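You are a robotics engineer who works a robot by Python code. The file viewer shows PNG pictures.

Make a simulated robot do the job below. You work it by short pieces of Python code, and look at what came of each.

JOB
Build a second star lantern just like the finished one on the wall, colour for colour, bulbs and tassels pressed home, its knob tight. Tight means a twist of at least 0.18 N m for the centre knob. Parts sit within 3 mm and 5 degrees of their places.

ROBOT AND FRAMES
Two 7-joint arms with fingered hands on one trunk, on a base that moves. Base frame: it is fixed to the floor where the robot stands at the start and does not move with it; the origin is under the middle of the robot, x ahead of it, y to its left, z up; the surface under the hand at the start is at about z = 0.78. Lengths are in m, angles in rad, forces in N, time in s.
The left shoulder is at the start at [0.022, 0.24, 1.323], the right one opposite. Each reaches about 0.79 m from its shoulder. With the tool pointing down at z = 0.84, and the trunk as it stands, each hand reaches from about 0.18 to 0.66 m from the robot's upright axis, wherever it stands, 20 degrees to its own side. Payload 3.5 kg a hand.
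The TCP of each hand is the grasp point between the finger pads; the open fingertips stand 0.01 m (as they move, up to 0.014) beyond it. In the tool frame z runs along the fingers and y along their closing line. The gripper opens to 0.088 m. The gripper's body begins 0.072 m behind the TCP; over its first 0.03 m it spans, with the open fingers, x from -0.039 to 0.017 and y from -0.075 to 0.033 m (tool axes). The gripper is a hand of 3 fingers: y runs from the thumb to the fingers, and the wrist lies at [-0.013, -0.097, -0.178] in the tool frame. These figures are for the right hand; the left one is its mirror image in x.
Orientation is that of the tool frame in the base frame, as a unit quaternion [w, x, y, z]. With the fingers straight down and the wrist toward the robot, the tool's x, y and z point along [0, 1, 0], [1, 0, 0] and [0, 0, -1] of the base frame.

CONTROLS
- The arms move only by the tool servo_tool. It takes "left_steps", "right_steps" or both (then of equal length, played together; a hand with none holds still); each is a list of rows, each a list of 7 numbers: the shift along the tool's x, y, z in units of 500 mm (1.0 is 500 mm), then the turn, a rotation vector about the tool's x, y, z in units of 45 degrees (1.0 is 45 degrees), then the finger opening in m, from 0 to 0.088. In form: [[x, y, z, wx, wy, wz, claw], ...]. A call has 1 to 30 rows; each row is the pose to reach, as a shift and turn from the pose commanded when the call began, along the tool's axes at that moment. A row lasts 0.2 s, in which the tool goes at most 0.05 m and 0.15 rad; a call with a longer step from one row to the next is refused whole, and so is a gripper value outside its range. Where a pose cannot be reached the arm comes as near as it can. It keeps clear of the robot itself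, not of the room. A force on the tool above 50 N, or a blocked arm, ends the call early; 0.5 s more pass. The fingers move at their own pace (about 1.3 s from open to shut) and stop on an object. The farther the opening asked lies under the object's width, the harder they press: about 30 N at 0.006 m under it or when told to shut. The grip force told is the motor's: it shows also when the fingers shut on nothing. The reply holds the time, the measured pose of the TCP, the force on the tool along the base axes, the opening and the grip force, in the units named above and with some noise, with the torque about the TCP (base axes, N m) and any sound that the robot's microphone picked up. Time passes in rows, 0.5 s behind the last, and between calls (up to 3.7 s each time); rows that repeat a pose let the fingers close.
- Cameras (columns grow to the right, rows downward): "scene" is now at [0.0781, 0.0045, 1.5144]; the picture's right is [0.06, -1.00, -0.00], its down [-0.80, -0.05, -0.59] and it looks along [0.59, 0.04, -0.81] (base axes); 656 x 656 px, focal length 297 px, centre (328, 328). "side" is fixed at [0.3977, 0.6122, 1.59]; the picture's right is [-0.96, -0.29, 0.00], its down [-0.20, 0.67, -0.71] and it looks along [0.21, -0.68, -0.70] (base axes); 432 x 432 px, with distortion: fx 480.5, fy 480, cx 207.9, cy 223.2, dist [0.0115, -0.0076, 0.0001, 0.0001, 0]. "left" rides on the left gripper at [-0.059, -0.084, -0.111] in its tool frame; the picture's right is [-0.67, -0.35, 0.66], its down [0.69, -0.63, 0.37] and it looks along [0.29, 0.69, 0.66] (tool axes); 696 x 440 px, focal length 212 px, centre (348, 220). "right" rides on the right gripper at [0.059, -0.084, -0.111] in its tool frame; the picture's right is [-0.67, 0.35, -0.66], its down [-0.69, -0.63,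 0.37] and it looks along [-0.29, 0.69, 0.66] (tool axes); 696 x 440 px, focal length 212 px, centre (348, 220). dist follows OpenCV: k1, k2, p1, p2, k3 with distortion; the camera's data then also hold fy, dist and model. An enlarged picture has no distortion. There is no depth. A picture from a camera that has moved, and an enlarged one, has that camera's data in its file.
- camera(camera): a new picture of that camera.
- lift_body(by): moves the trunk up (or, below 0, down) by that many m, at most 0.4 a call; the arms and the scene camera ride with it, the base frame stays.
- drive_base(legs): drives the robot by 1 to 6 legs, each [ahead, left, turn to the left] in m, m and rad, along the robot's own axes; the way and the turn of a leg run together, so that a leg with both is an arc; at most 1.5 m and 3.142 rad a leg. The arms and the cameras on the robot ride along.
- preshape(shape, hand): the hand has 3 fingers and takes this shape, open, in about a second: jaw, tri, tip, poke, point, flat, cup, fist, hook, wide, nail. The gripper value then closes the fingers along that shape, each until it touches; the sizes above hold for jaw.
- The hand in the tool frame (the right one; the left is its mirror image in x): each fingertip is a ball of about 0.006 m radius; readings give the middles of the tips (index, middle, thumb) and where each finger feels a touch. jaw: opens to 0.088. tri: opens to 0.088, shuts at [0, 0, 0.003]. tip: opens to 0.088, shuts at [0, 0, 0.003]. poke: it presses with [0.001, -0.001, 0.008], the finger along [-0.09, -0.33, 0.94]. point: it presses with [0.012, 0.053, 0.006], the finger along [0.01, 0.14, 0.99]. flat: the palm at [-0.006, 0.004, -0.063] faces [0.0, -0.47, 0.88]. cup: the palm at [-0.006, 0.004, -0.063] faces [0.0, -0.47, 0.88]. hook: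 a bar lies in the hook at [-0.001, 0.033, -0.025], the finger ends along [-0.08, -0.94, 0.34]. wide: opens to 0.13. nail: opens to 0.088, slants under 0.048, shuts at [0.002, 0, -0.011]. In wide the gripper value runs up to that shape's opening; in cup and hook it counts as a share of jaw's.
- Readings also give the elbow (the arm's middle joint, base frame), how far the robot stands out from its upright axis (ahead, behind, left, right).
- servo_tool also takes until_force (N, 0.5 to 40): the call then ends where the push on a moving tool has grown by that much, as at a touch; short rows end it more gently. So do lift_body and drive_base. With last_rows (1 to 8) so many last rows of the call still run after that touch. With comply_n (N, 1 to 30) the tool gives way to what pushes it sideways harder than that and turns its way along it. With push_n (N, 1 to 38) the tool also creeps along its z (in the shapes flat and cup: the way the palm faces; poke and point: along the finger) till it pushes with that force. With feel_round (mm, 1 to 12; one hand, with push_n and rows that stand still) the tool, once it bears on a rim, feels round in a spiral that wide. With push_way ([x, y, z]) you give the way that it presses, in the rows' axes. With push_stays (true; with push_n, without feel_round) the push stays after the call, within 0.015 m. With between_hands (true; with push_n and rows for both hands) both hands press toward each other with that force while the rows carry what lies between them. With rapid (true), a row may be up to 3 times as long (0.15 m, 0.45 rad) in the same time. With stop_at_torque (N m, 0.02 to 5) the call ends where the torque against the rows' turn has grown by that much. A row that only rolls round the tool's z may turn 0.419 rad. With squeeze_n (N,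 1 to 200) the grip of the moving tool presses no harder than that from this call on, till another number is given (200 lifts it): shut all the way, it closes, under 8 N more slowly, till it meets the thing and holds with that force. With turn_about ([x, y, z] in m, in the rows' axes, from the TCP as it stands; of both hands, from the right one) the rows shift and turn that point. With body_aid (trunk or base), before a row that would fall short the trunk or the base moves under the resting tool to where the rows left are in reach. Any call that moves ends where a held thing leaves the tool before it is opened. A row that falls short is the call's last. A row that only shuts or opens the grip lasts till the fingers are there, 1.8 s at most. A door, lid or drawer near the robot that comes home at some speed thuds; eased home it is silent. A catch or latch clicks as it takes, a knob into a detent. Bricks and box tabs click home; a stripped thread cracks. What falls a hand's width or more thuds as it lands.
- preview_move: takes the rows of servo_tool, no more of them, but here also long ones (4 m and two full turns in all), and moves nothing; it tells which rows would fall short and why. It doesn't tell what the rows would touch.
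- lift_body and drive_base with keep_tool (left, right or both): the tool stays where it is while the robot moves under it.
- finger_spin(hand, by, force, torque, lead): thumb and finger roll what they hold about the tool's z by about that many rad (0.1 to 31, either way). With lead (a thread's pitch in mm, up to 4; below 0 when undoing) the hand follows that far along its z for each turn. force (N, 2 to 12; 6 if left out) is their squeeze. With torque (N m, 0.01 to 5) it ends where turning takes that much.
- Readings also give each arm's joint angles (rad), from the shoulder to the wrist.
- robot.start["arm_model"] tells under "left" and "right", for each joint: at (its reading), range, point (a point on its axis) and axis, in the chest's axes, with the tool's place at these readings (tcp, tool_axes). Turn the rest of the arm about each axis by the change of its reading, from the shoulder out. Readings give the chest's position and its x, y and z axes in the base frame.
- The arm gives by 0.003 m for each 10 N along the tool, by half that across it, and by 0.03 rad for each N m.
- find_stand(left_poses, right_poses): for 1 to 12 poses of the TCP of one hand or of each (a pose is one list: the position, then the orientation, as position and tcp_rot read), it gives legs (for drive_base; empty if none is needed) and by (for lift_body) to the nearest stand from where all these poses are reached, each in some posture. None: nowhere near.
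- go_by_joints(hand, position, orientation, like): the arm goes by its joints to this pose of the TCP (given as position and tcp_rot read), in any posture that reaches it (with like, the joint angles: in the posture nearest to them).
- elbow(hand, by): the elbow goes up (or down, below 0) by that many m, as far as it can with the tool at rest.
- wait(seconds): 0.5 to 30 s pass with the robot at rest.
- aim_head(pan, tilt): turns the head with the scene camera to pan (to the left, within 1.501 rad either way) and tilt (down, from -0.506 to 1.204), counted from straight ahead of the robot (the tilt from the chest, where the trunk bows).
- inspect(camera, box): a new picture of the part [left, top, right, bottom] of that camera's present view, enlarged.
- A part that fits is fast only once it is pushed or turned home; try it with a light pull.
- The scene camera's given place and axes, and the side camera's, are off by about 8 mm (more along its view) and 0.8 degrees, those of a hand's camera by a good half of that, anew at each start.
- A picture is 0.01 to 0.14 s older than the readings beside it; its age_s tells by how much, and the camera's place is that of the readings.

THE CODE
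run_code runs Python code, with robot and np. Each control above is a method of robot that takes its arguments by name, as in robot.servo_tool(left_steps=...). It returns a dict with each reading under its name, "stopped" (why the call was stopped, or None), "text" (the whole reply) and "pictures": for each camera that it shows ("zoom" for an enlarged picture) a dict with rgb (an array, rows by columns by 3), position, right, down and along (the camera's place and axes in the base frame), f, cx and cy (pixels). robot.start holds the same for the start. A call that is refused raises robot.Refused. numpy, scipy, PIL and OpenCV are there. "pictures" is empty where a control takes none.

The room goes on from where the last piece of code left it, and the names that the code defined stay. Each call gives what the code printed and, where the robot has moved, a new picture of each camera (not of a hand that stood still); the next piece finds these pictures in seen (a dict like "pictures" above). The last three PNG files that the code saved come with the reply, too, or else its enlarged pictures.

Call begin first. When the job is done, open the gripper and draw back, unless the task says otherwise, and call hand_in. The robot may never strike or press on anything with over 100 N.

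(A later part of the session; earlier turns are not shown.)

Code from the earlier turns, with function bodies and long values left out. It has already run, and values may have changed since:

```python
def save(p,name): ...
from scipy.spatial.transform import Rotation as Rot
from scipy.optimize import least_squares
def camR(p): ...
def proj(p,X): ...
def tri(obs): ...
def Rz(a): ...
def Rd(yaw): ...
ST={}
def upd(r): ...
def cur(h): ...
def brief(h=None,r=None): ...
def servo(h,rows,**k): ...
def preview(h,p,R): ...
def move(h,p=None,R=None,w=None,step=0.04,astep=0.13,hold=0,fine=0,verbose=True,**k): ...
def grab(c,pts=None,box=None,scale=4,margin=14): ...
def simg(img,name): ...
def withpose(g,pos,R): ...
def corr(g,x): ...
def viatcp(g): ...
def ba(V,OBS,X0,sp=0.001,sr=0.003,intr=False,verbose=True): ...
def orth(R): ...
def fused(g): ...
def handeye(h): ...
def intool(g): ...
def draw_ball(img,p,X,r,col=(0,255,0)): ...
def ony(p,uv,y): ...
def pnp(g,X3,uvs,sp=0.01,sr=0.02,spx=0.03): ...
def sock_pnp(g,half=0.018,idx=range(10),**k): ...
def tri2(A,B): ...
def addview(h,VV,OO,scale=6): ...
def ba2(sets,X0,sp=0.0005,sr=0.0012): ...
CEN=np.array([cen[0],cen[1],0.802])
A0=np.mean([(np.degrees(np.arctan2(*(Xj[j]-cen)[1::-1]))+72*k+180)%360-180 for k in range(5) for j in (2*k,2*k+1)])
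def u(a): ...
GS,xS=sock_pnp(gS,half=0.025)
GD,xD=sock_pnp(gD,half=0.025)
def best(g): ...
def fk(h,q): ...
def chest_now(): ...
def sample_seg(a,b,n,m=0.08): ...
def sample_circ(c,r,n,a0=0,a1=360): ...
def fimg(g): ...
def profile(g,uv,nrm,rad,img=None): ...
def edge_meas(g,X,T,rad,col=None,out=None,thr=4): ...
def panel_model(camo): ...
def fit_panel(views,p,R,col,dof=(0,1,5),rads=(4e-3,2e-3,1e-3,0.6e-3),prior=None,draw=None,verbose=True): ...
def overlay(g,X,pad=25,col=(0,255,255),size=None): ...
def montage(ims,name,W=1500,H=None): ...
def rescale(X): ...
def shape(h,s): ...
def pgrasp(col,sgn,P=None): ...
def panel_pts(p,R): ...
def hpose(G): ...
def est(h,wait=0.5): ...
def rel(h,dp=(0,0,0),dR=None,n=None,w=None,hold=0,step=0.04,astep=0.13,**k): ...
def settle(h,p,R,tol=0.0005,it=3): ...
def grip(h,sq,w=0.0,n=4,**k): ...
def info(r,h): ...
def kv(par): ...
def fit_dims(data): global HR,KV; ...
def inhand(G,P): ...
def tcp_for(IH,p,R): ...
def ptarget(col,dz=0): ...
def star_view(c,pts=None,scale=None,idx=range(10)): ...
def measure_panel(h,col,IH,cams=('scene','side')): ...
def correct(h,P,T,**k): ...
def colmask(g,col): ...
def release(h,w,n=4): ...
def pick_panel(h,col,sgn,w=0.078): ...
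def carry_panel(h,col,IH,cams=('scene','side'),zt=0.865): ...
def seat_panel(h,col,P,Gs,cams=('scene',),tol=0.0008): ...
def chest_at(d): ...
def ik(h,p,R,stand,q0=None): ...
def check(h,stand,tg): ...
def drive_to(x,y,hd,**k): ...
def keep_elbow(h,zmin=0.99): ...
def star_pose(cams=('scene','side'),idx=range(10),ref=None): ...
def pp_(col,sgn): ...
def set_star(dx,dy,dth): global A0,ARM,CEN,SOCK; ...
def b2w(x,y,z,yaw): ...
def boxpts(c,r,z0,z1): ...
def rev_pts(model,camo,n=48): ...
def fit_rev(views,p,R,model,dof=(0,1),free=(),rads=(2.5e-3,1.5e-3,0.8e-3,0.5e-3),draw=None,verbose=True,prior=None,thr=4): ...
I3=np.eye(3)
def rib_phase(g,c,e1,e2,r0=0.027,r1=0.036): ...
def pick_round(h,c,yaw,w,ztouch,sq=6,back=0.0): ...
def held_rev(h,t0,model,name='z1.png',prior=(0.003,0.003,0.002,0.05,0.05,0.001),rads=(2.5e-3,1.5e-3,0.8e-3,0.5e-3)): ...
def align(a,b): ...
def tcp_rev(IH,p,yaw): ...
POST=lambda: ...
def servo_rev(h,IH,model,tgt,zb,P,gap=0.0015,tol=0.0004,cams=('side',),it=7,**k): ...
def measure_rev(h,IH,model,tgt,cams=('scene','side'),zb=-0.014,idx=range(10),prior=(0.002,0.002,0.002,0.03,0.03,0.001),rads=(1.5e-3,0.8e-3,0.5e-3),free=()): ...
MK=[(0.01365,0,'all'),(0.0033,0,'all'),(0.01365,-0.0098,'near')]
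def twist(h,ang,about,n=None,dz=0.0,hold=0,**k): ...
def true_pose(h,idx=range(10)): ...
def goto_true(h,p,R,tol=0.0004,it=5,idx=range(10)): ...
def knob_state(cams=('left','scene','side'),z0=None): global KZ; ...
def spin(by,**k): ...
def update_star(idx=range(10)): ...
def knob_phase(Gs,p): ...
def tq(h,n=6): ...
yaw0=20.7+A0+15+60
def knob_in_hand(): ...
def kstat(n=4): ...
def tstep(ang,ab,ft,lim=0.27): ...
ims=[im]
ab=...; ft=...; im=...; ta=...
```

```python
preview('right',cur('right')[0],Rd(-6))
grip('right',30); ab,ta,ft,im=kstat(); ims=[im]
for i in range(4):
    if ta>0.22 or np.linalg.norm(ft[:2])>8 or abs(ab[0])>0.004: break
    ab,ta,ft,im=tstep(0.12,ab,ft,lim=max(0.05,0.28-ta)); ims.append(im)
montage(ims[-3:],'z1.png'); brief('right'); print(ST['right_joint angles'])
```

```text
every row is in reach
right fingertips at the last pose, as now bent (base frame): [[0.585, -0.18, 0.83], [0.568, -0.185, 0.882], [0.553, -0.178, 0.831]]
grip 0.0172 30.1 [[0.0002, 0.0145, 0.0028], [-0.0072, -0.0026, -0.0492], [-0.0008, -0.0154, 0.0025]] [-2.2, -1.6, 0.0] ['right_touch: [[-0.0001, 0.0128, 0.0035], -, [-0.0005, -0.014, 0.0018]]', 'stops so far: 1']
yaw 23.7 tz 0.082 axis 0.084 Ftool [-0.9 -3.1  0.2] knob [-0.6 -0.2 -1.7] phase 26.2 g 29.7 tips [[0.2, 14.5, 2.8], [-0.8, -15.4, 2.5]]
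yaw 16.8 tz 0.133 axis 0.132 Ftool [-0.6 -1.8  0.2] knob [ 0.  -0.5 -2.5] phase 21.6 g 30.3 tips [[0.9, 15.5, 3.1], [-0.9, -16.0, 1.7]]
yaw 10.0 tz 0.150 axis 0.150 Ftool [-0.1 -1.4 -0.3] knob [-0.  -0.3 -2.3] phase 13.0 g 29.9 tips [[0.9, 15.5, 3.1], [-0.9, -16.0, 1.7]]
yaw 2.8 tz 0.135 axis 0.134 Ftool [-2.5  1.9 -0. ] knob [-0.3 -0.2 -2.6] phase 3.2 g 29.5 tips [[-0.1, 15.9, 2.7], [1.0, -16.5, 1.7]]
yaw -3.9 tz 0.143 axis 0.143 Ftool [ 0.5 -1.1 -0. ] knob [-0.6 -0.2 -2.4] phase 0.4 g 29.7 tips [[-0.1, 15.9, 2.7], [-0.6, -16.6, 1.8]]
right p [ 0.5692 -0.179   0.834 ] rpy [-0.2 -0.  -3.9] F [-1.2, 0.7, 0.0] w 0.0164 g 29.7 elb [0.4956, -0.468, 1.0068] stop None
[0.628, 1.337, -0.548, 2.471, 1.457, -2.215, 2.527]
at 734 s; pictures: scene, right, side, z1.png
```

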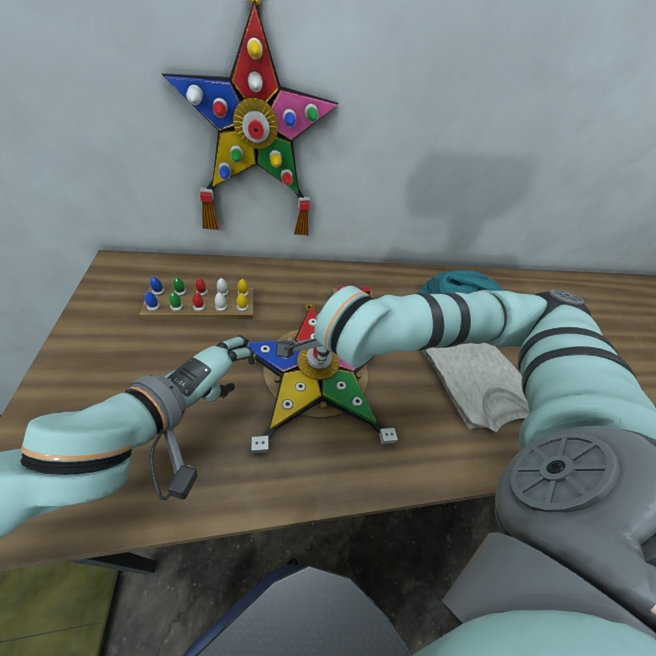

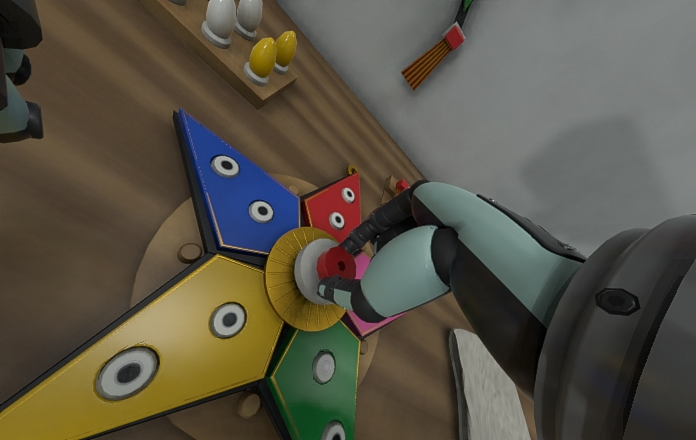

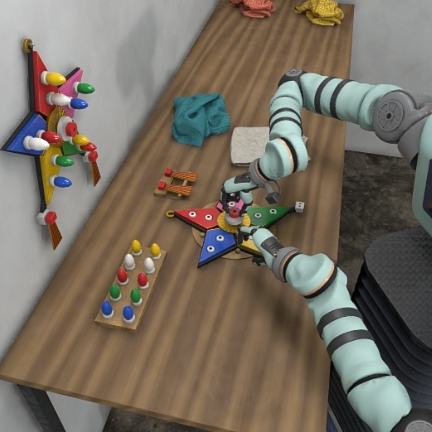

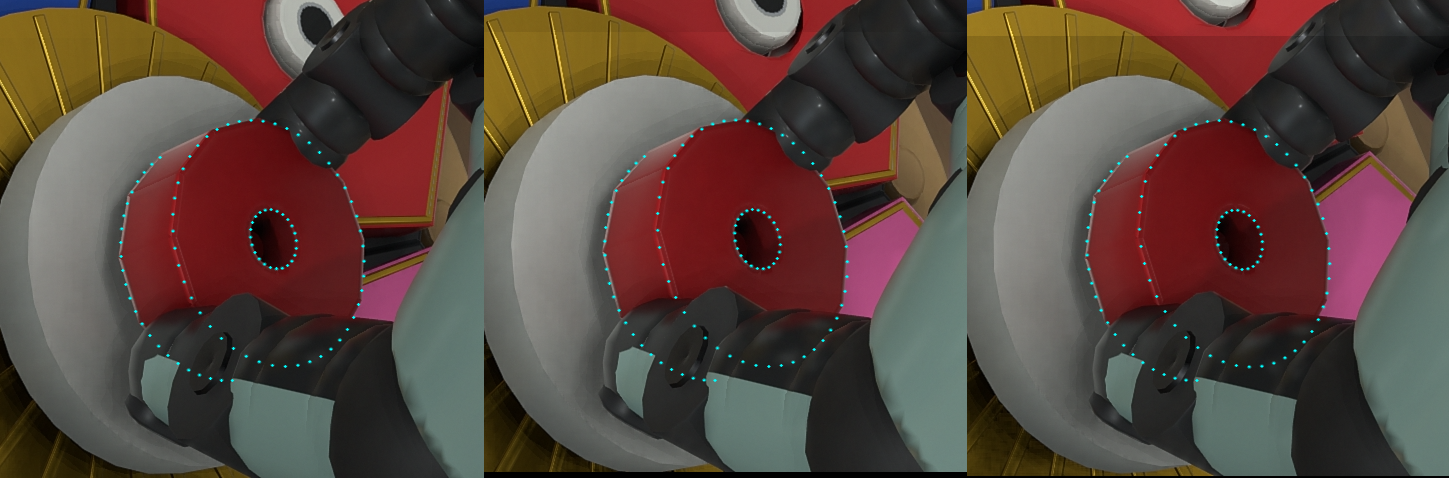

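```python
release('right',0.042,n=4); rel('right',[0,0,0.025],n=4); upd(robot.wait(seconds=0.5))
move('right',[CEN[0],CEN[1],0.862],Rd(75),step=0.02); upd(robot.wait(seconds=0.5))
update_star(); p,R,Gs=knob_state(cams=('right','left','scene','side'),z0=0.836); ph=knob_phase([Gs[0],Gs[2],Gs[3]],p); print('phase',ph)
print(rib_phase(Gs[2],np.array([*CEN[:2],0.804])+[0.0006,0,0],u(A0),u(A0+90))[:2])
yaw0=(ph[0]+A0+15-85)%30+85; print(yaw0)
move('right',[CEN[0],CEN[1],0.855],Rd(yaw0),step=0.02)
G=goto_true('right',[CEN[0],CEN[1],0.8338],Rd(yaw0),tol=0.0006,it=5)
ab,ta,ft,im=kstat()
if abs(ab[0])<0.001:
    grip('right',14); kstat(2); grip('right',30); ab,ta,ft,im=kstat(); ims=[im]
    for i in range(6):
        if ta>0.22 or np.linalg.norm(ft[:2])>8 or abs(ab[0])>0.004: break
        ab,ta,ft,im=tstep(0.12,ab,ft,lim=max(0.05,0.28-ta)); ims.append(im)
    montage(ims[-3:],'z1.png'); brief('right')
```

```text
open 0.0416 [0.5, -0.2, -0.8]
move err 0.0007 0.006 right p [ 0.5692 -0.1793  0.8626] rpy [-0.1 -0.1 75.3] F [0.2, 0.7, -0.1] w 0.0416 g 0.0 elb [0.4305, -0.5372, 1.0203] stop None
6 shift mm [ 1.18 -0.12] turn deg -1.537
[ 0.57   -0.1794  0.802 ] 1.9095154576761384
right 5 sockets [ 0.4  0.1 -0.   0.5  0.  -1.5] px 0.008
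left 10 sockets [-0.1  0.3  0.3  0.2 -0.6  1.3] px 0.017
scene 9 sockets [-0.5  0.2  0.   0.4 -0.1  0.2] px 0.005
side 6 sockets [ 0.   0.   0.  -0.1  0.   0. ] px 0.006
p [ 0.5699 -0.1794  0.8359] axis [-0.006 -0.006  1.   ] n 379 med 0.113 inl 292 
knob top z 0.83592
phase (2.7, 0.192, 506)
(24, 0.35)
109.60951545767614
move err 0.0016 0.004 right p [ 0.5702 -0.181   0.8548] rpy [  0.    0.1 109.8] F [-0.2, -0.3, -0.5] w 0.0416 g 0.0 elb [0.4593, -0.5099, 1.0032] stop None
right 7 sockets [ 0.8  0.3  0.5  0.7  0.1 -1. ] px 0.063
   off [ -0.53   1.83 -21.6 ] 0.0039
right 6 sockets [ 0.4 -0.9 -0.7 -0.3 -0.1 -0.1] px 0.014
   off [ 0.11  0.47 -0.28] 0.0041
yaw 109.6 tz -0.007 axis -0.007 Ftool [-0.1  0.2  0. ] knob [ 0.5 -0.5 -2.9] phase 2.0 g 0.0 tips [[-0.8, 26.8, 4.1], [-0.3, -28.1, 2.8]]
grip 0.0215 13.7 [[0.0, 0.0169, 0.0028], [-0.0069, -0.0033, -0.0489], [0.0009, -0.0175, 0.0018]] [-1.2, 1.7, 0.3] ['right_touch: [[-0.0002, 0.0133, 0.0026], -, [-0.0003, -0.0138, 0.0021]]', 'stops so far: 1']
yaw 109.6 tz -0.010 axis -0.009 Ftool [ 1.2  2.4 -0.1] knob [-0.1 -0.9 -2.8] phase 2.4 g 14.0 tips [[0.0, 16.9, 2.8], [0.9, -17.5, 1.8]]
grip 0.0176 29.8 [[0.0014, 0.0148, 0.0032], [-0.0066, -0.0016, -0.0493], [0.0011, -0.0163, 0.0015]] [-6.7, -1.1, 0.7] ['right_touch: [[-0.0004, 0.0116, 0.003], -, [-0.0001, -0.0128, 0.0021]]', 'stops so far: 1']
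yaw 109.7 tz 0.007 axis 0.014 Ftool [7.2 0.4 0.1] knob [-2.6 -1.1 -2.6] phase 3.8 g 29.5 tips [[1.4, 14.8, 3.2], [1.1, -16.3, 1.5]]
yaw 102.6 tz 0.070 axis 0.087 Ftool [ 6.8 -2.3  0.1] knob [-3.9 -1.2 -2.4] phase 3.7 g 30.8 tips [[1.2, 13.9, 3.0], [0.0, -15.5, 2.1]]
yaw 96.4 tz 0.163 axis 0.179 Ftool [ 7.2 -1.6  0. ] knob [-5.  -1.1 -2.2] phase 29.5 g 30.0 tips [[0.3, 12.9, 3.3], [2.2, -15.8, 2.5]]
right p [ 0.5665 -0.1798  0.8335] rpy [ 0.   0.1 96.4] F [-7.0, -1.5, 0.4] w 0.0169 g 30.0 elb [0.4411, -0.5216, 0.9907] stop None
at 758 s; pictures: scene, right, side, z1.png
```

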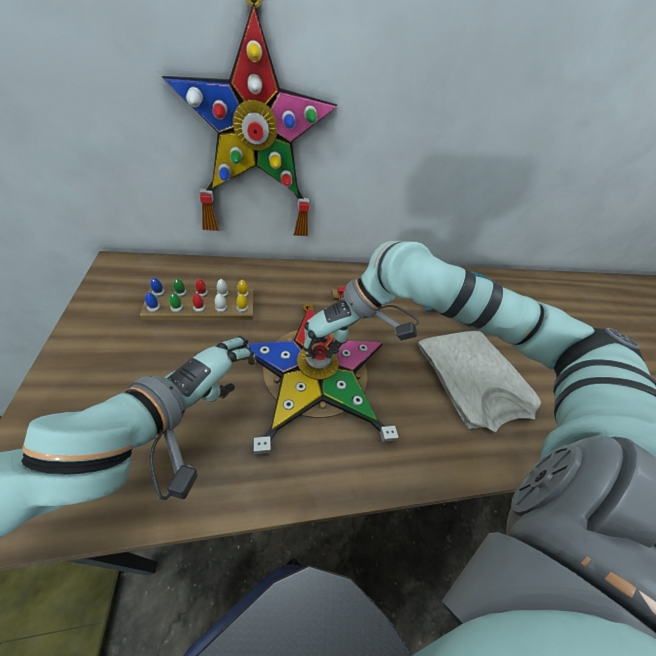

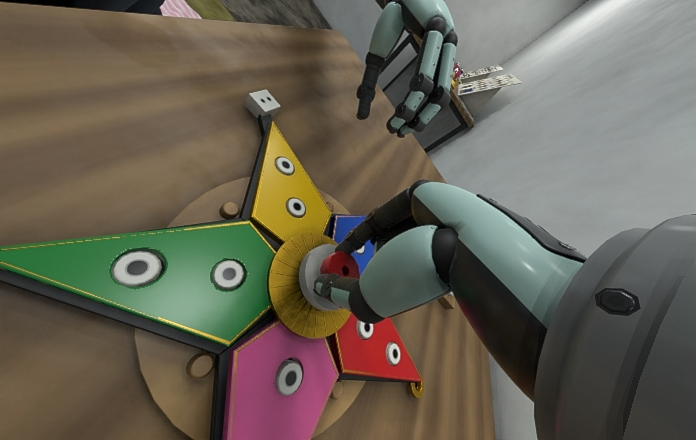

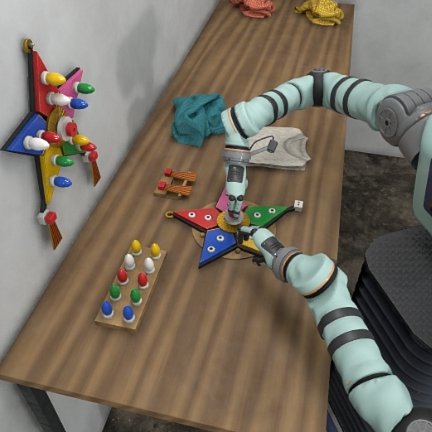

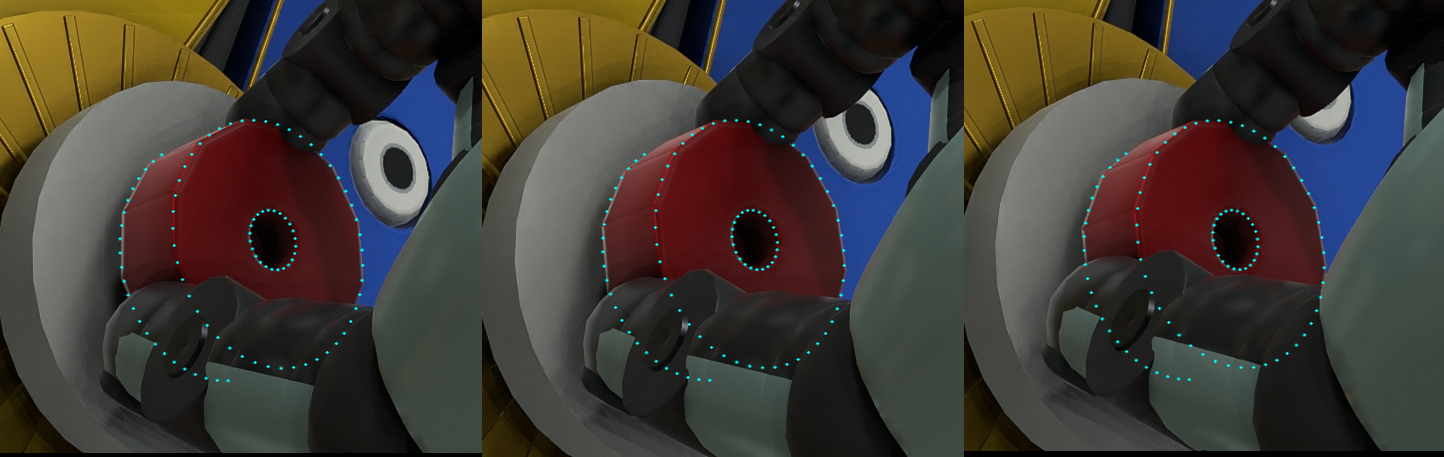

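```python
release('right',0.044,n=4); upd(robot.wait(seconds=0.5))
update_star()
for i in range(4):
    ab,dw,ph,im=knob_in_hand(); print(ab*1000,ph); pe,Re=cur('right'); e=ab-[-0.0005,-0.0007,-0.0025]
    if np.linalg.norm(e[:2])<0.0005: break
    rel('right',Re@(e*[0.8,0.8,0.5]),n=2); upd(robot.wait(seconds=0.5))
def tstep(ang,ab,ft,lim=0.27):
    n=max(2,int(np.ceil(ang/0.04))); sh=[np.clip(0.35*ab[0],-0.0006,0.0006),np.clip(ft[1]*0.0001,-0.0005,0.0005)]
    rows=[[float(sh[0]*i/n/0.5),float(sh[1]*i/n/0.5),0,0,0,ang*i/n/(np.pi/4),0.0] for i in range(1,n+1)]
    r=servo('right',rows,turn_about=[float(ab[0]),float(ab[1]),0.0],stop_at_torque=lim)
    ex=[l for l in r['text'].split('\n') if l.split(':')[0] not in ST or 'sound' in l or 'stopped' in l]
    if ex: print(ex)
    return kstat()
grip('right',14); kstat(2); grip('right',22); kstat(2); grip('right',30); ab,ta,ft,im=kstat(); ims=[im]
for i in range(8):
    if ta>0.225 or np.linalg.norm(ft[:2])>12 or abs(ab[0])>0.004: break
    ab,ta,ft,im=tstep(0.12,ab,ft,lim=max(0.05,0.29-ta)); ims.append(im)
montage(ims[-3:],'z1.png'); brief('right')
```

```text
open 0.0445 [1.3, 0.8, -0.2]
6 shift mm [ 1.02 -0.44] turn deg 1.319
[ 0.571  -0.1798  0.802 ] 3.228957144536873
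[-4.5919 -1.318  -2.3721] 28.6
[ 0.3444 -1.5002 -2.7185] 28.3
[-1.092  -0.8387 -2.6588] 28.6
[-1.0844 -0.8552 -2.6601] 28.5
grip 0.0228 13.8 [[-0.0008, 0.0154, 0.0032], [-0.0069, -0.0029, -0.0464], [0.0012, -0.0175, 0.0025]] [0.1, 0.5, -0.3] ['right_touch: [[0.0005, 0.013, 0.0034], -, [0.0003, -0.0136, 0.0015]]', 'stops so far: 1']
yaw 95.8 tz -0.035 axis -0.035 Ftool [0.4 0.7 0. ] knob [-0.4 -1.1 -2.5] phase 28.8 g 14.5 tips [[-0.8, 15.4, 3.2], [1.2, -17.5, 2.5]]
grip 0.0207 22.3 [[-0.0008, 0.0154, 0.0032], [-0.0073, -0.0026, -0.0485], [0.0006, -0.0167, 0.0019]] [-0.7, -0.7, 0.5] ['right_touch: [[0.0004, 0.0129, 0.003], -, [-0.0002, -0.0141, 0.0025]]', 'stops so far: 1']
yaw 95.8 tz -0.005 axis -0.004 Ftool [ 1.4 -0.5  0.1] knob [-0.3 -1.  -2.5] phase 29.9 g 21.8 tips [[-0.8, 15.4, 3.2], [0.6, -16.7, 1.9]]
grip 0.0189 29.7 [[-0.0008, 0.0154, 0.0032], [-0.0073, -0.0026, -0.0485], [0.0006, -0.0167, 0.0019]] [-1.3, 0.0, 0.6] ['right_touch: [[0.0009, 0.0122, 0.0024], -, [0.0004, -0.0141, 0.0022]]', 'stops so far: 1']
yaw 95.7 tz -0.045 axis -0.044 Ftool [ 0.8 -0.9  0.1] knob [-0.2 -0.8 -2.5] phase 0.0 g 30.2 tips [[-0.8, 15.4, 3.2], [0.6, -16.7, 1.9]]
yaw 89.1 tz -0.022 axis -0.020 Ftool [ 3.1 -0.2 -0. ] knob [-0.5 -0.9 -2.8] phase 27.4 g 30.0 tips [[0.7, 15.4, 2.9], [-1.0, -16.6, 2.1]]
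yaw 82.1 tz 0.150 axis 0.152 Ftool [ 2.5  0.5 -0. ] knob [-0.1 -0.8 -2.2] phase 24.5 g 30.6 tips [[0.7, 15.4, 2.9], [-0.3, -17.0, 1.7]]
yaw 75.2 tz 0.200 axis 0.200 Ftool [ 1.5 -0.9 -0.1] knob [ 0.7 -0.7 -1.9] phase 17.2 g 30.1 tips [[1.1, 14.2, 2.6], [1.4, -17.3, 1.9]]
yaw 68.6 tz 0.193 axis 0.192 Ftool [ 1.1 -1.4 -0.3] knob [ 0.8 -0.8 -1.9] phase 11.0 g 30.1 tips [[1.1, 14.2, 2.6], [1.4, -17.3, 1.9]]
yaw 61.6 tz 0.215 axis 0.216 Ftool [ 1.5 -1.3 -0.1] knob [ 0.6 -0.9 -2. ] phase 5.3 g 29.9 tips [[-0.1, 14.6, 2.4], [1.4, -17.3, 1.9]]
yaw 55.2 tz 0.222 axis 0.222 Ftool [ 0.8 -1.3 -0.1] knob [ 0.7 -1.1 -2.4] phase 29.2 g 30.1 tips [[-0.1, 14.6, 2.4], [1.4, -17.3, 1.9]]
yaw 48.1 tz 0.212 axis 0.212 Ftool [ 0.5 -1.7 -0. ] knob [ 0.6 -1.3 -2.7] phase 23.2 g 30.6 tips [[-0.1, 14.6, 2.4], [0.1, -17.4, 1.6]]
yaw 41.4 tz 0.235 axis 0.237 Ftool [2.1 1.4 0.2] knob [ 0.4 -0.9 -2.3] phase 18.4 g 30.6 tips [[0.0, 15.5, 3.6], [0.1, -17.4, 1.6]]
right p [ 0.5702 -0.1787  0.8341] rpy [ 0.2 -0.2 41.4] F [0.9, 3.4, -0.1] w 0.0178 g 30.6 elb [0.4331, -0.5327, 0.9995] stop None
at 797 s; pictures: scene, right, side, z1.png
```

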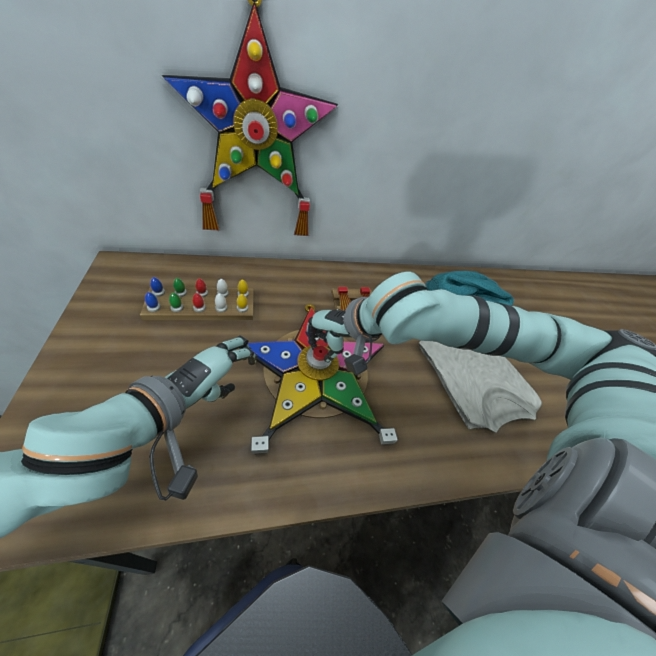

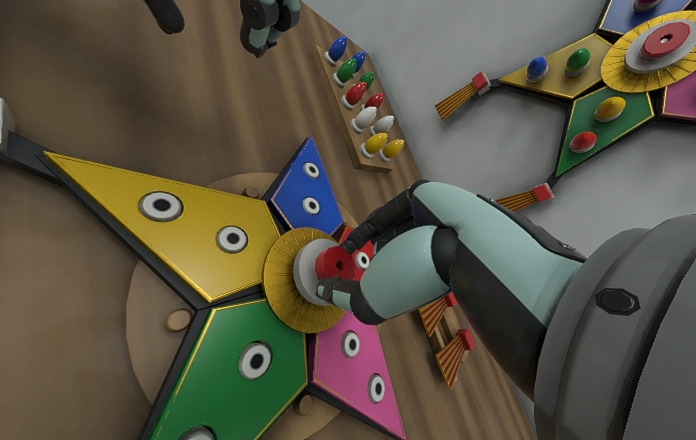

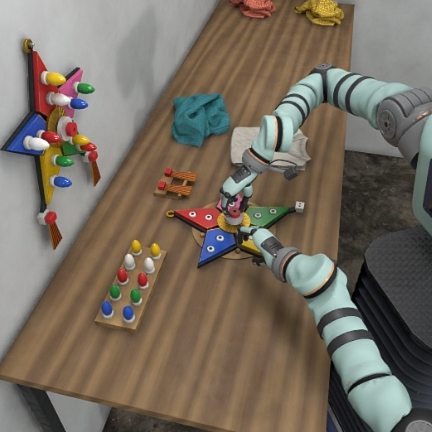

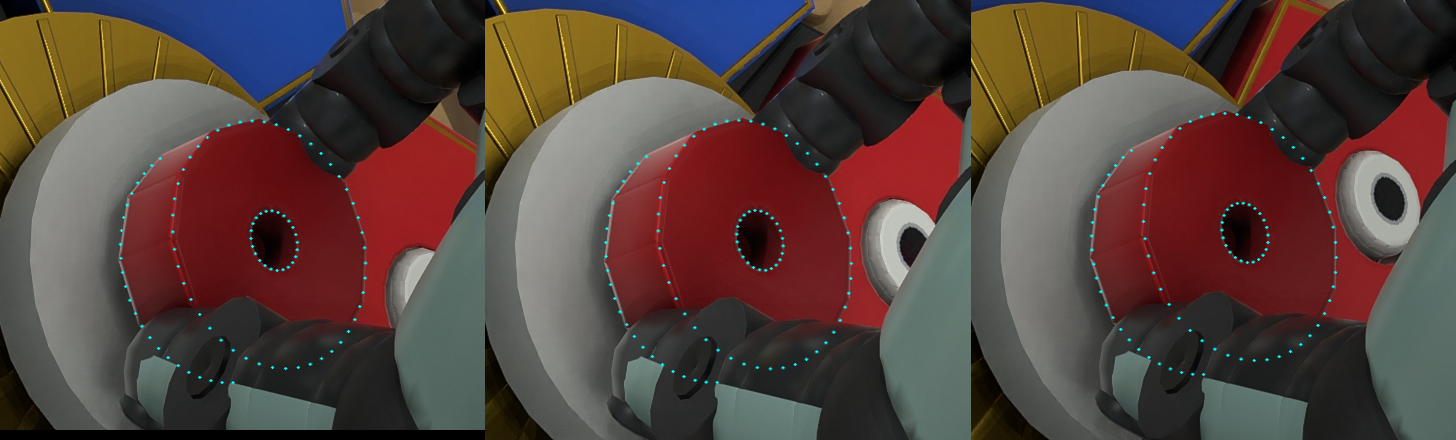

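```python
for i in range(3):
    if ta>0.27 or np.linalg.norm(ft[:2])>12 or abs(ab[0])>0.004: break
    ab,ta,ft,im=tstep(0.125,ab,ft,lim=max(0.06,0.32-ta))
ab,ta,ft,im=kstat(12)
release('right',0.044,n=4); t,f=tq('right',8); print('free baseline',t,f)
rel('right',[0,0,0.035],n=5); move('right',[CEN[0]+0.03,CEN[1]-0.08,0.90],Rd(70)); upd(robot.wait(seconds=0.5))
update_star(); p,R,Gs=knob_state(cams=('right','left','scene','side'),z0=0.836); ph=knob_phase([Gs[0],Gs[2],Gs[3]],p); print('phase',ph)
print(rib_phase(Gs[2],np.array([*CEN[:2],0.804])+[0.0006,0,0],u(A0),u(A0+90))[:2])
```

```text
yaw 33.9 tz 0.235 axis 0.240 Ftool [ 3.   0.7 -0.1] knob [ 0.9 -1.4 -2.9] phase 12.7 g 30.3 tips [[0.0, 15.5, 3.6], [0.1, -17.4, 1.6]]
yaw 27.1 tz 0.278 axis 0.279 Ftool [ 1.3 -0.8  0.1] knob [ 0.7 -1.7 -3.4] phase 8.3 g 30.0 tips [[0.0, 15.5, 3.6], [-1.7, -17.3, 1.1]]
yaw 26.8 tz 0.257 axis 0.254 Ftool [-1.1 -1.1  0. ] knob [ 1.1 -1.6 -3.4] phase 3.9 g 29.4 tips [[0.0, 15.5, 3.6], [1.5, -17.1, 1.4]]
open 0.0432 [0.3, -0.2, -0.4]
free baseline [-0.005  -0.005  -0.0013] [-0.035  -0.125  -0.0038]
move err 0.0023 0.009 right p [ 0.6003 -0.2589  0.898 ] rpy [-0.1 -0.4 69.6] F [0.2, 0.2, 0.0] w 0.0432 g 0.0 elb [0.3927, -0.5584, 1.0015] stop None
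8 shift mm [-1.03  0.39] turn deg -1.333
[ 0.57   -0.1795  0.802 ] 1.895575806416933
right 8 sockets [ 0.6 -0.5 -0.4 -0.1  0.9 -0.2] px 0.009
left 10 sockets [-0.3  0.8  0.7  0.1 -0.6  1.4] px 0.01
scene 10 sockets [-0.4 -0.  -0.  -0.1 -0.2  0.2] px 0.004
side 8 sockets [ 0.   0.   0.  -0.1  0.   0. ] px 0.008
p [ 0.57   -0.1794  0.8357] axis [-0.006  0.005  1.   ] n 387 med 0.107 inl 319 
knob top z 0.83573
phase (5.5, 0.182, 547)
(24, 14.66)
at 820 s; pictures: scene, right, side, z1.png
```

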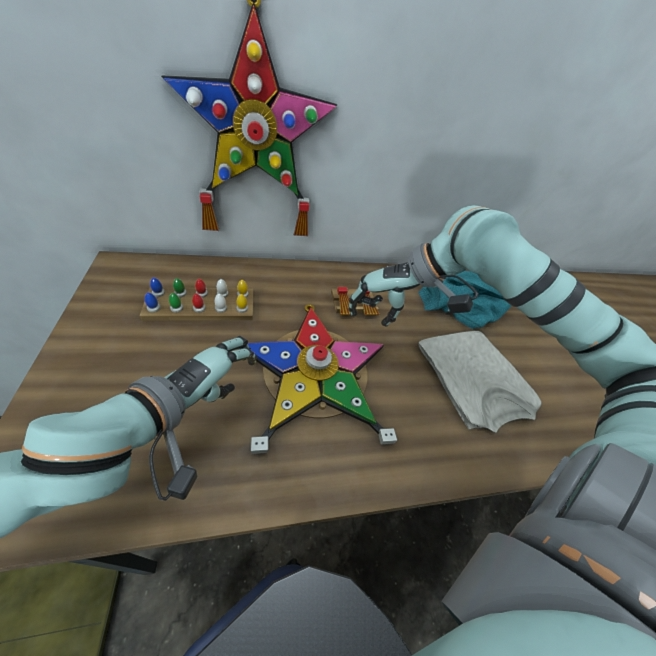

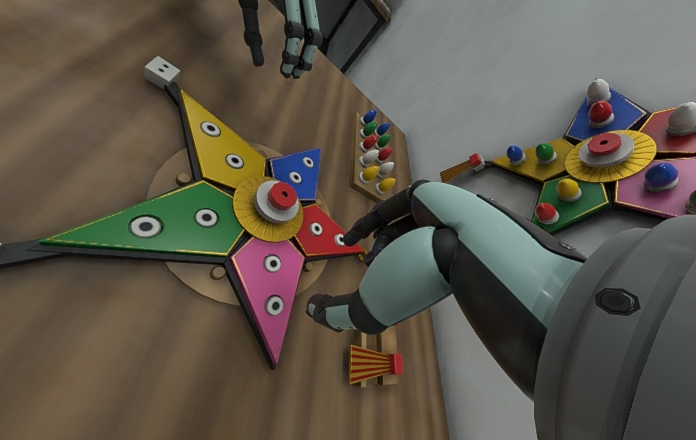

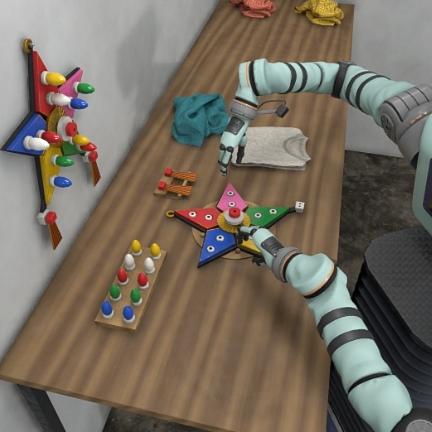

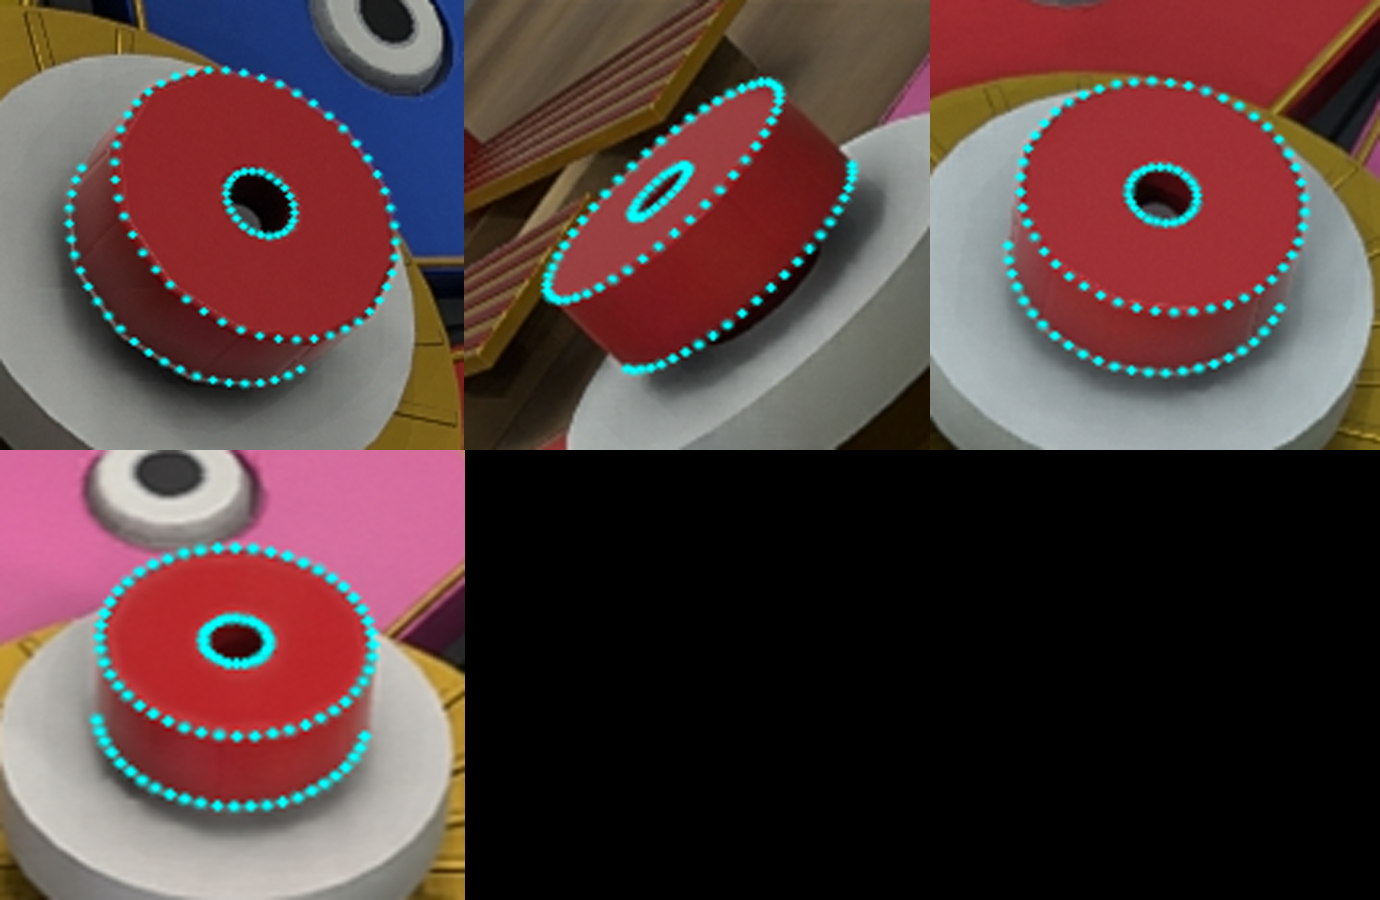

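```python
move('left',[0.45,0.15,0.93],Rd(-10))
shape('right','tri')
TA=rescale([0.781,-0.255,0.804]); TB=rescale([0.784,-0.310,0.804])
TP=np.array([[0.80,-0.22,0.78],[0.80,-0.335,0.78],[0.70,-0.225,0.78],[0.70,-0.34,0.78],[0.79,-0.24,0.81],[0.79,-0.33,0.81]])
TV=[]
for pp,RR in [([0.76,-0.27,0.865],Rd(80)),([0.76,-0.34,0.86],Rd(10))]:
    move('right',pp,RR,w=0.05); upd(robot.wait(seconds=0.6)); TV.append(best(grab('right',TP,scale=4,margin=5)))
montage([g['rgb'] for g in TV],'z1.png',W=1800)
gm=corr(grab('scene',np.array([[0.90,0.08,0.86],[0.90,0.02,0.97],[0.9,-0.18,0.86],[0.9,-0.12,0.97]]),scale=6,margin=8),xS); save(gm,'z2.png')
```

```text
move err 0.0010 0.003 left p [0.4503 0.1498 0.9291] rpy [  0.1  -0.1 -10.1] F [1.0, 0.1, 1.0] w 0.0374 g 0.0 elb [0.141, 0.3645, 1.1547] stop None
move err 0.0044 0.003 right p [ 0.7599 -0.2726  0.8686] rpy [-0.1  0.1 79.9] F [0.9, 0.2, -1.0] w 0.0494 g 0.1 elb [0.4883, -0.4771, 0.994] stop None
move err 0.0020 0.009 right p [ 0.7611 -0.3398  0.8583] rpy [ 0.2 -0.4  9.8] F [0.0, 0.3, 0.2] w 0.0495 g 0.0 elb [0.4309, -0.5419, 1.0373] stop None
at 827 s; pictures: scene, right, left, side, z1.png, z2.png
```

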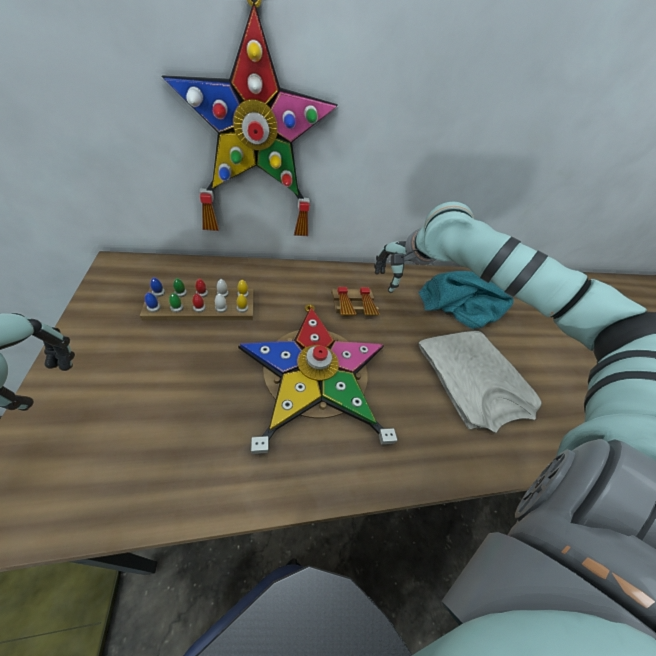

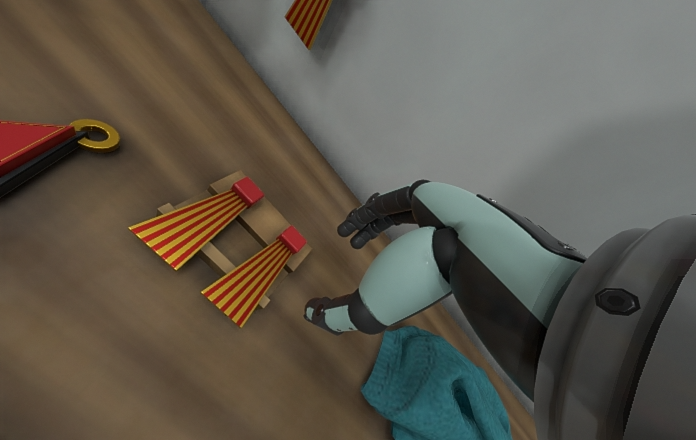

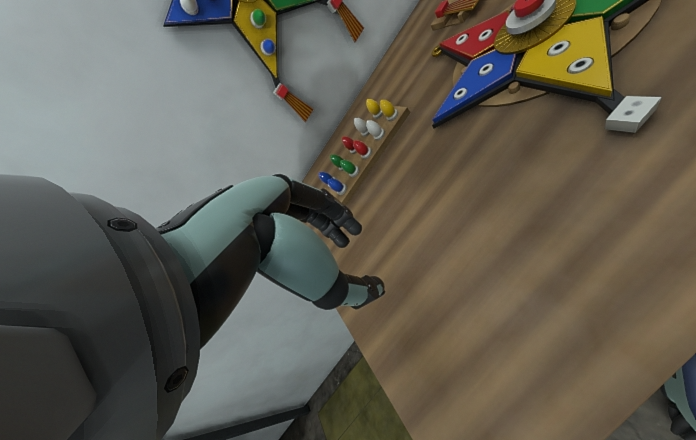

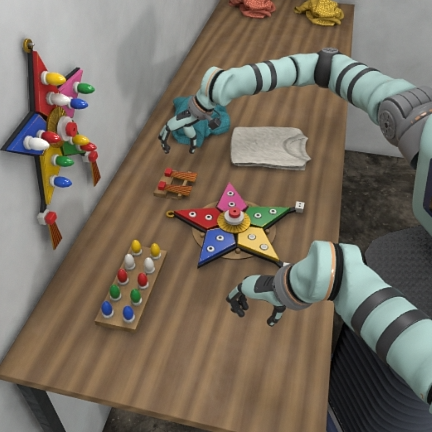

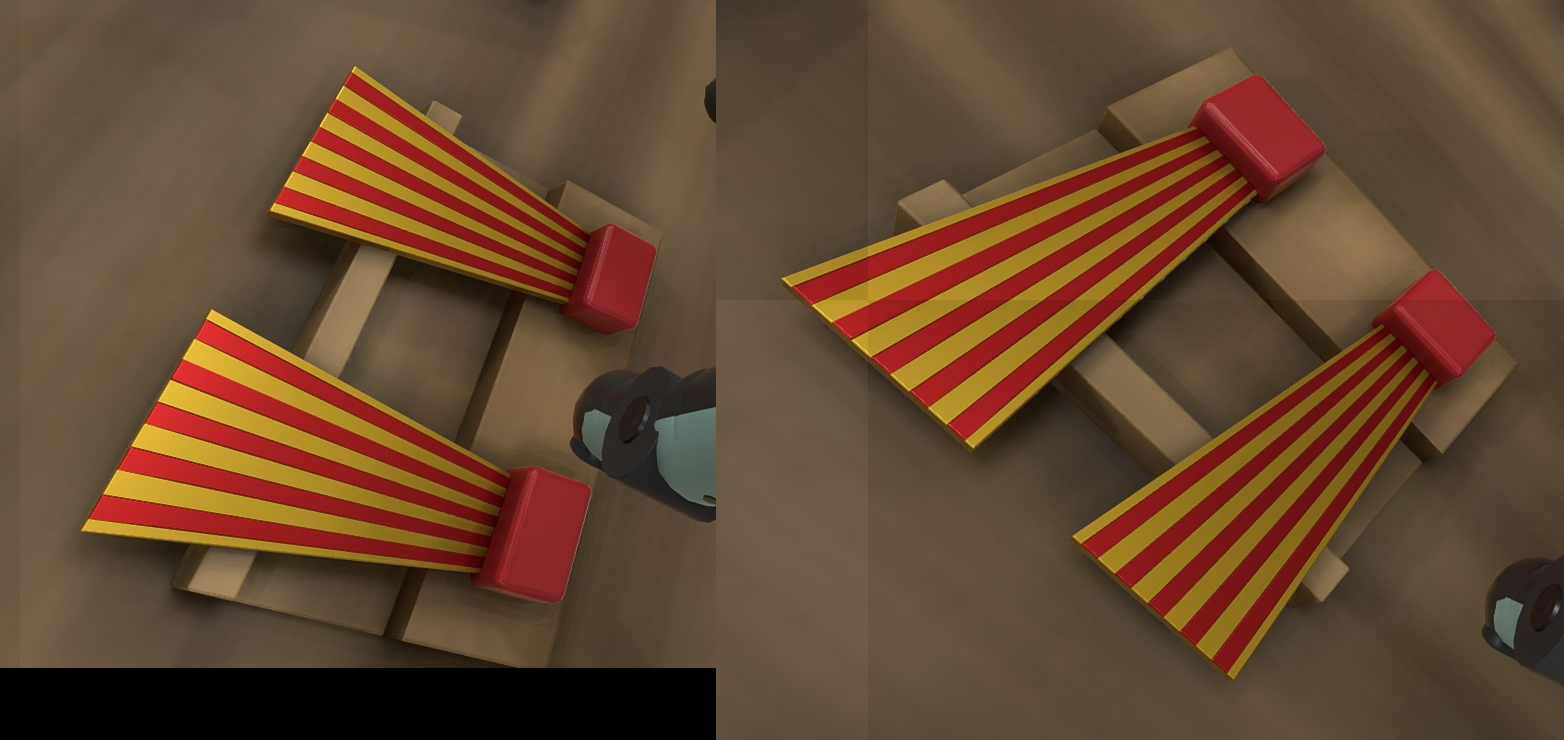

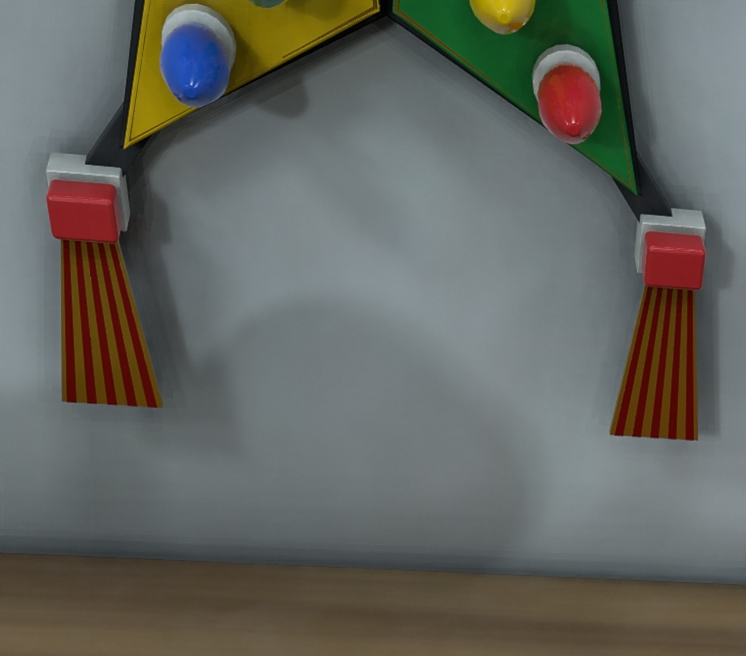

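```python
def box_sil(c,hs,rho,camo,n=10):
    X=[];T=[];K=[]; c=np.array(c,float); hi=np.array(hs)-rho
    for ax in range(3):
        a,b=[(1,2),(0,2),(0,1)][ax]
        for sa in(-1,1):
            for sb in(-1,1):
                q=c.copy(); q[a]+=sa*hi[a]; q[b]+=sb*hi[b]; v=camo-q
                if (v[a]*sa>0)==(v[b]*sb>0): continue
                e=np.eye(3)[ax]; nn=np.cross(e,v); nn/=np.linalg.norm(nn); o=np.zeros(3); o[a]=sa; o[b]=sb
                if nn@o<0: nn=-nn
                x,t=sample_seg(q-e*hi[ax]+rho*nn,q+e*hi[ax]+rho*nn,n); X+=[x];T+=[t]
    return X,T
TPAR=dict(hx=0.008,hy=0.011,hz=0.012,rho=0.0015,zt=0.007,L=0.076,w0=0.009,w1=0.018,duty=0.5,dz=0.0)
def tassel_model(camo,P):
    X,T=box_sil([0,0,P['hz']/2],[P['hx'],P['hy'],P['hz']/2],P['rho'],camo)
    for k in range(-2,3):
        for sg in(-1,1):
            f=(k+sg*P['duty']/2)*0.4
            x,t=sample_seg([-0.008,f*P['w0'],P['zt']],[-P['L'],f*P['w1'],P['zt']+P['dz']],10,m=0.12); X+=[x];T+=[t]
    x,t=sample_seg([-P['L'],-P['w1'],P['zt']+P['dz']],[-P['L'],P['w1'],P['zt']+P['dz']],20,m=0.03); X+=[x];T+=[t]
    return np.vstack(X),np.vstack(T)
def fit_edges(views,p,R,fn,par,dof=range(6),free=(),rads=(1.2e-3,0.8e-3,0.5e-3),draw=None,verbose=True,prior=None,thr=4):
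    p=np.array(p,float); dof=list(dof); par=dict(par); p00=p.copy(); R00=R.copy()
    for rad in rads:
        M=[]
        for g in views:
            co=R.T@(g['position']-p); X,T=fn(co,par); sc=g['f']/((p-g['position'])@np.array(g['along']))
            uv,n,ok=edge_meas(g,X@R.T+p,T@R.T,max(2.5,round(rad*sc)),thr=thr); M.append((g,co,uv,n,ok,sc,X))
        def mod(x):
            q=dict(par)
            for k,v in zip(free,x[len(dof):]): q[k]+=v
            return q
        def res(x):
            d=np.zeros(6); d[dof]=x[:len(dof)]; RR=Rot.from_rotvec(d[3:]).as_matrix()@R; q=mod(x); out=[]
            for g,co,uv,n,ok,sc,X in M:
                if free:
                    X2=fn(co,q)[0]; X=X2 if X2.shape==X.shape else X
                out.append((((proj(g,X@RR.T+p+d[:3])-uv)*n).sum(1)/sc)[ok]*1000)
            if prior is not None: out.append(0.1*np.r_[p+d[:3]-p00,Rot.from_matrix(RR@R00.T).as_rotvec()]/np.array(prior))
            return np.concatenate(out)
        s=least_squares(res,np.zeros(len(dof)+len(free)),loss='cauchy',f_scale=max(0.1,rad*150),x_scale=1e-3)
        d=np.zeros(6); d[dof]=s.x[:len(dof)]; p=p+d[:3]; R=Rot.from_rotvec(d[3:]).as_matrix()@R; par=mod(s.x)
    if verbose: print('p',p,'rpy',Rot.from_matrix(R).as_euler('xyz',degrees=True).round(2),'n',len(s.fun),'med',np.median(np.abs(s.fun)).round(3),'inl',int((np.abs(s.fun)<0.25).sum()),{k:round(float(par[k])*1000,2) for k in free})
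    if draw is not None:
        for g in views: draw.append(overlay(g,fn(R.T@(g['position']-p),par)[0]@R.T+p))
    return p,R,par
# hand-picked corners in the two close views
off=TV[0]['rgb'].shape[1]; print(off)
for n,(a,b) in dict(A_l=((355,67),(783,279)),A_r=((273,205),(973,446)),B_l=((211,311),(1073,537)),B_r=((83,527),(1233,677)),A_h1=((608,225),(1205,105)),A_h3=((637,326),(1324,148)),B_h3=((559,602),(1494,335))).items():
    print(n,tri([(TV[0],a),(TV[1],(b[0]-off,b[1]))]))
print(tri([(GS,(1196,329)),(GD,(794,379))]),tri([(GS,(1279,329)),(GD,(809,331))]),tri([(GS,(1324,331)),(GD,(826,309))]),tri([(GS,(1408,331)),(GD,(837,264))]))
```

```text
716
A_l (array([ 0.7042, -0.241 ,  0.7968]), [0.00023271349501560807, 0.00023271349501558045])
A_r (array([ 0.7058, -0.277 ,  0.8004]), [0.00017577409499726221, 0.00017577409499714957])
B_l (array([ 0.7075, -0.2974,  0.7966]), [0.00017103287229910567, 0.000171032872298832])
B_r (array([ 0.7094, -0.3326,  0.7979]), [0.00023911186701681072, 0.00023911186701684105])
A_h1 (array([ 0.7721, -0.2455,  0.8044]), [0.000435275123869472, 0.0004352751238694416])
A_h3 (array([ 0.7886, -0.2641,  0.8037]), [2.188065966212245e-05, 2.188065966211139e-05])
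B_h3 (array([ 0.792 , -0.3208,  0.8027]), [0.00028789357912983464, 0.00028789357912999445])
(array([ 0.7023, -0.2394,  0.7988]), [0.000633553274381354, 0.0006335532743814384]) (array([ 0.7063, -0.2763,  0.7984]), [7.027162999256057e-05, 7.027162999271284e-05]) (array([ 0.703 , -0.2936,  0.8011]), [0.000717291833400378, 0.0007172918334001067]) (array([ 0.7093, -0.3322,  0.7987]), [4.571016323762489e-05, 4.571016323778404e-05])
at 827 s; pictures: none, as the robot has not moved
```

```python
D=[]; TAS={}
gc=corr(grab('scene',TP,scale=6,margin=5),xS); Gc=star_view('scene',TP,scale=6)
for n,end in dict(A=[0.7052,-0.2585],B=[0.7083,-0.3143]).items():
    R=Rz(3.3); p=np.r_[end,0.792]+R@[0.076,0,0]
    par=dict(TPAR); par['zt']=0.0065
    p,R,par=fit_edges([GS,GD,Gc],p,R,tassel_model,par,dof=(0,1,5),free=['zt','L'],rads=(1e-3,0.8e-3))
    # let each close view find its own small shift
    VV=[GS,GD,Gc]
    for g in TV:
        q,Rq,_=fit_edges([g],p,R,tassel_model,par,dof=(0,1,2),prior=(0.001,)*3+(1,)*3,verbose=False); VV.append(withpose(g,g['position']-(q-p),camR(g)))
    p,R,par=fit_edges(VV,p,R,tassel_model,par,dof=(0,1,5),free=['zt','L','hx','hy','hz','w0','w1','dz','duty'],rads=(0.8e-3,0.6e-3,0.5e-3),draw=D)
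    TAS[n]=(p,R,par)
montage(D,'z1.png',H=330)
```

```text
scene 10 sockets [-0.5 -0.   0.1 -0.1 -0.2  0.1] px 0.005
p [ 0.7813 -0.2548  0.792 ] rpy [0.   0.   3.15] n 494 med 0.109 inl 385 {'zt': 5.87, 'L': 76.63}
p [ 0.7804 -0.2547  0.792 ] rpy [0.   0.   3.26] n 869 med 0.09 inl 775 {'zt': 5.83, 'L': 75.72, 'hx': 7.64, 'hy': 10.88, 'hz': 13.55, 'w0': 9.0, 'w1': 18.14, 'dz': 0.03, 'duty': 516.19}
p [ 0.7843 -0.3107  0.792 ] rpy [0.   0.   3.16] n 511 med 0.101 inl 390 {'zt': 5.85, 'L': 76.32}
p [ 0.7834 -0.3106  0.792 ] rpy [0.   0.   3.32] n 876 med 0.064 inl 786 {'zt': 5.88, 'L': 75.42, 'hx': 7.59, 'hy': 10.84, 'hz': 13.8, 'w0': 9.04, 'w1': 18.08, 'dz': -0.11, 'duty': 510.51}
at 827 s; pictures: z1.png
```

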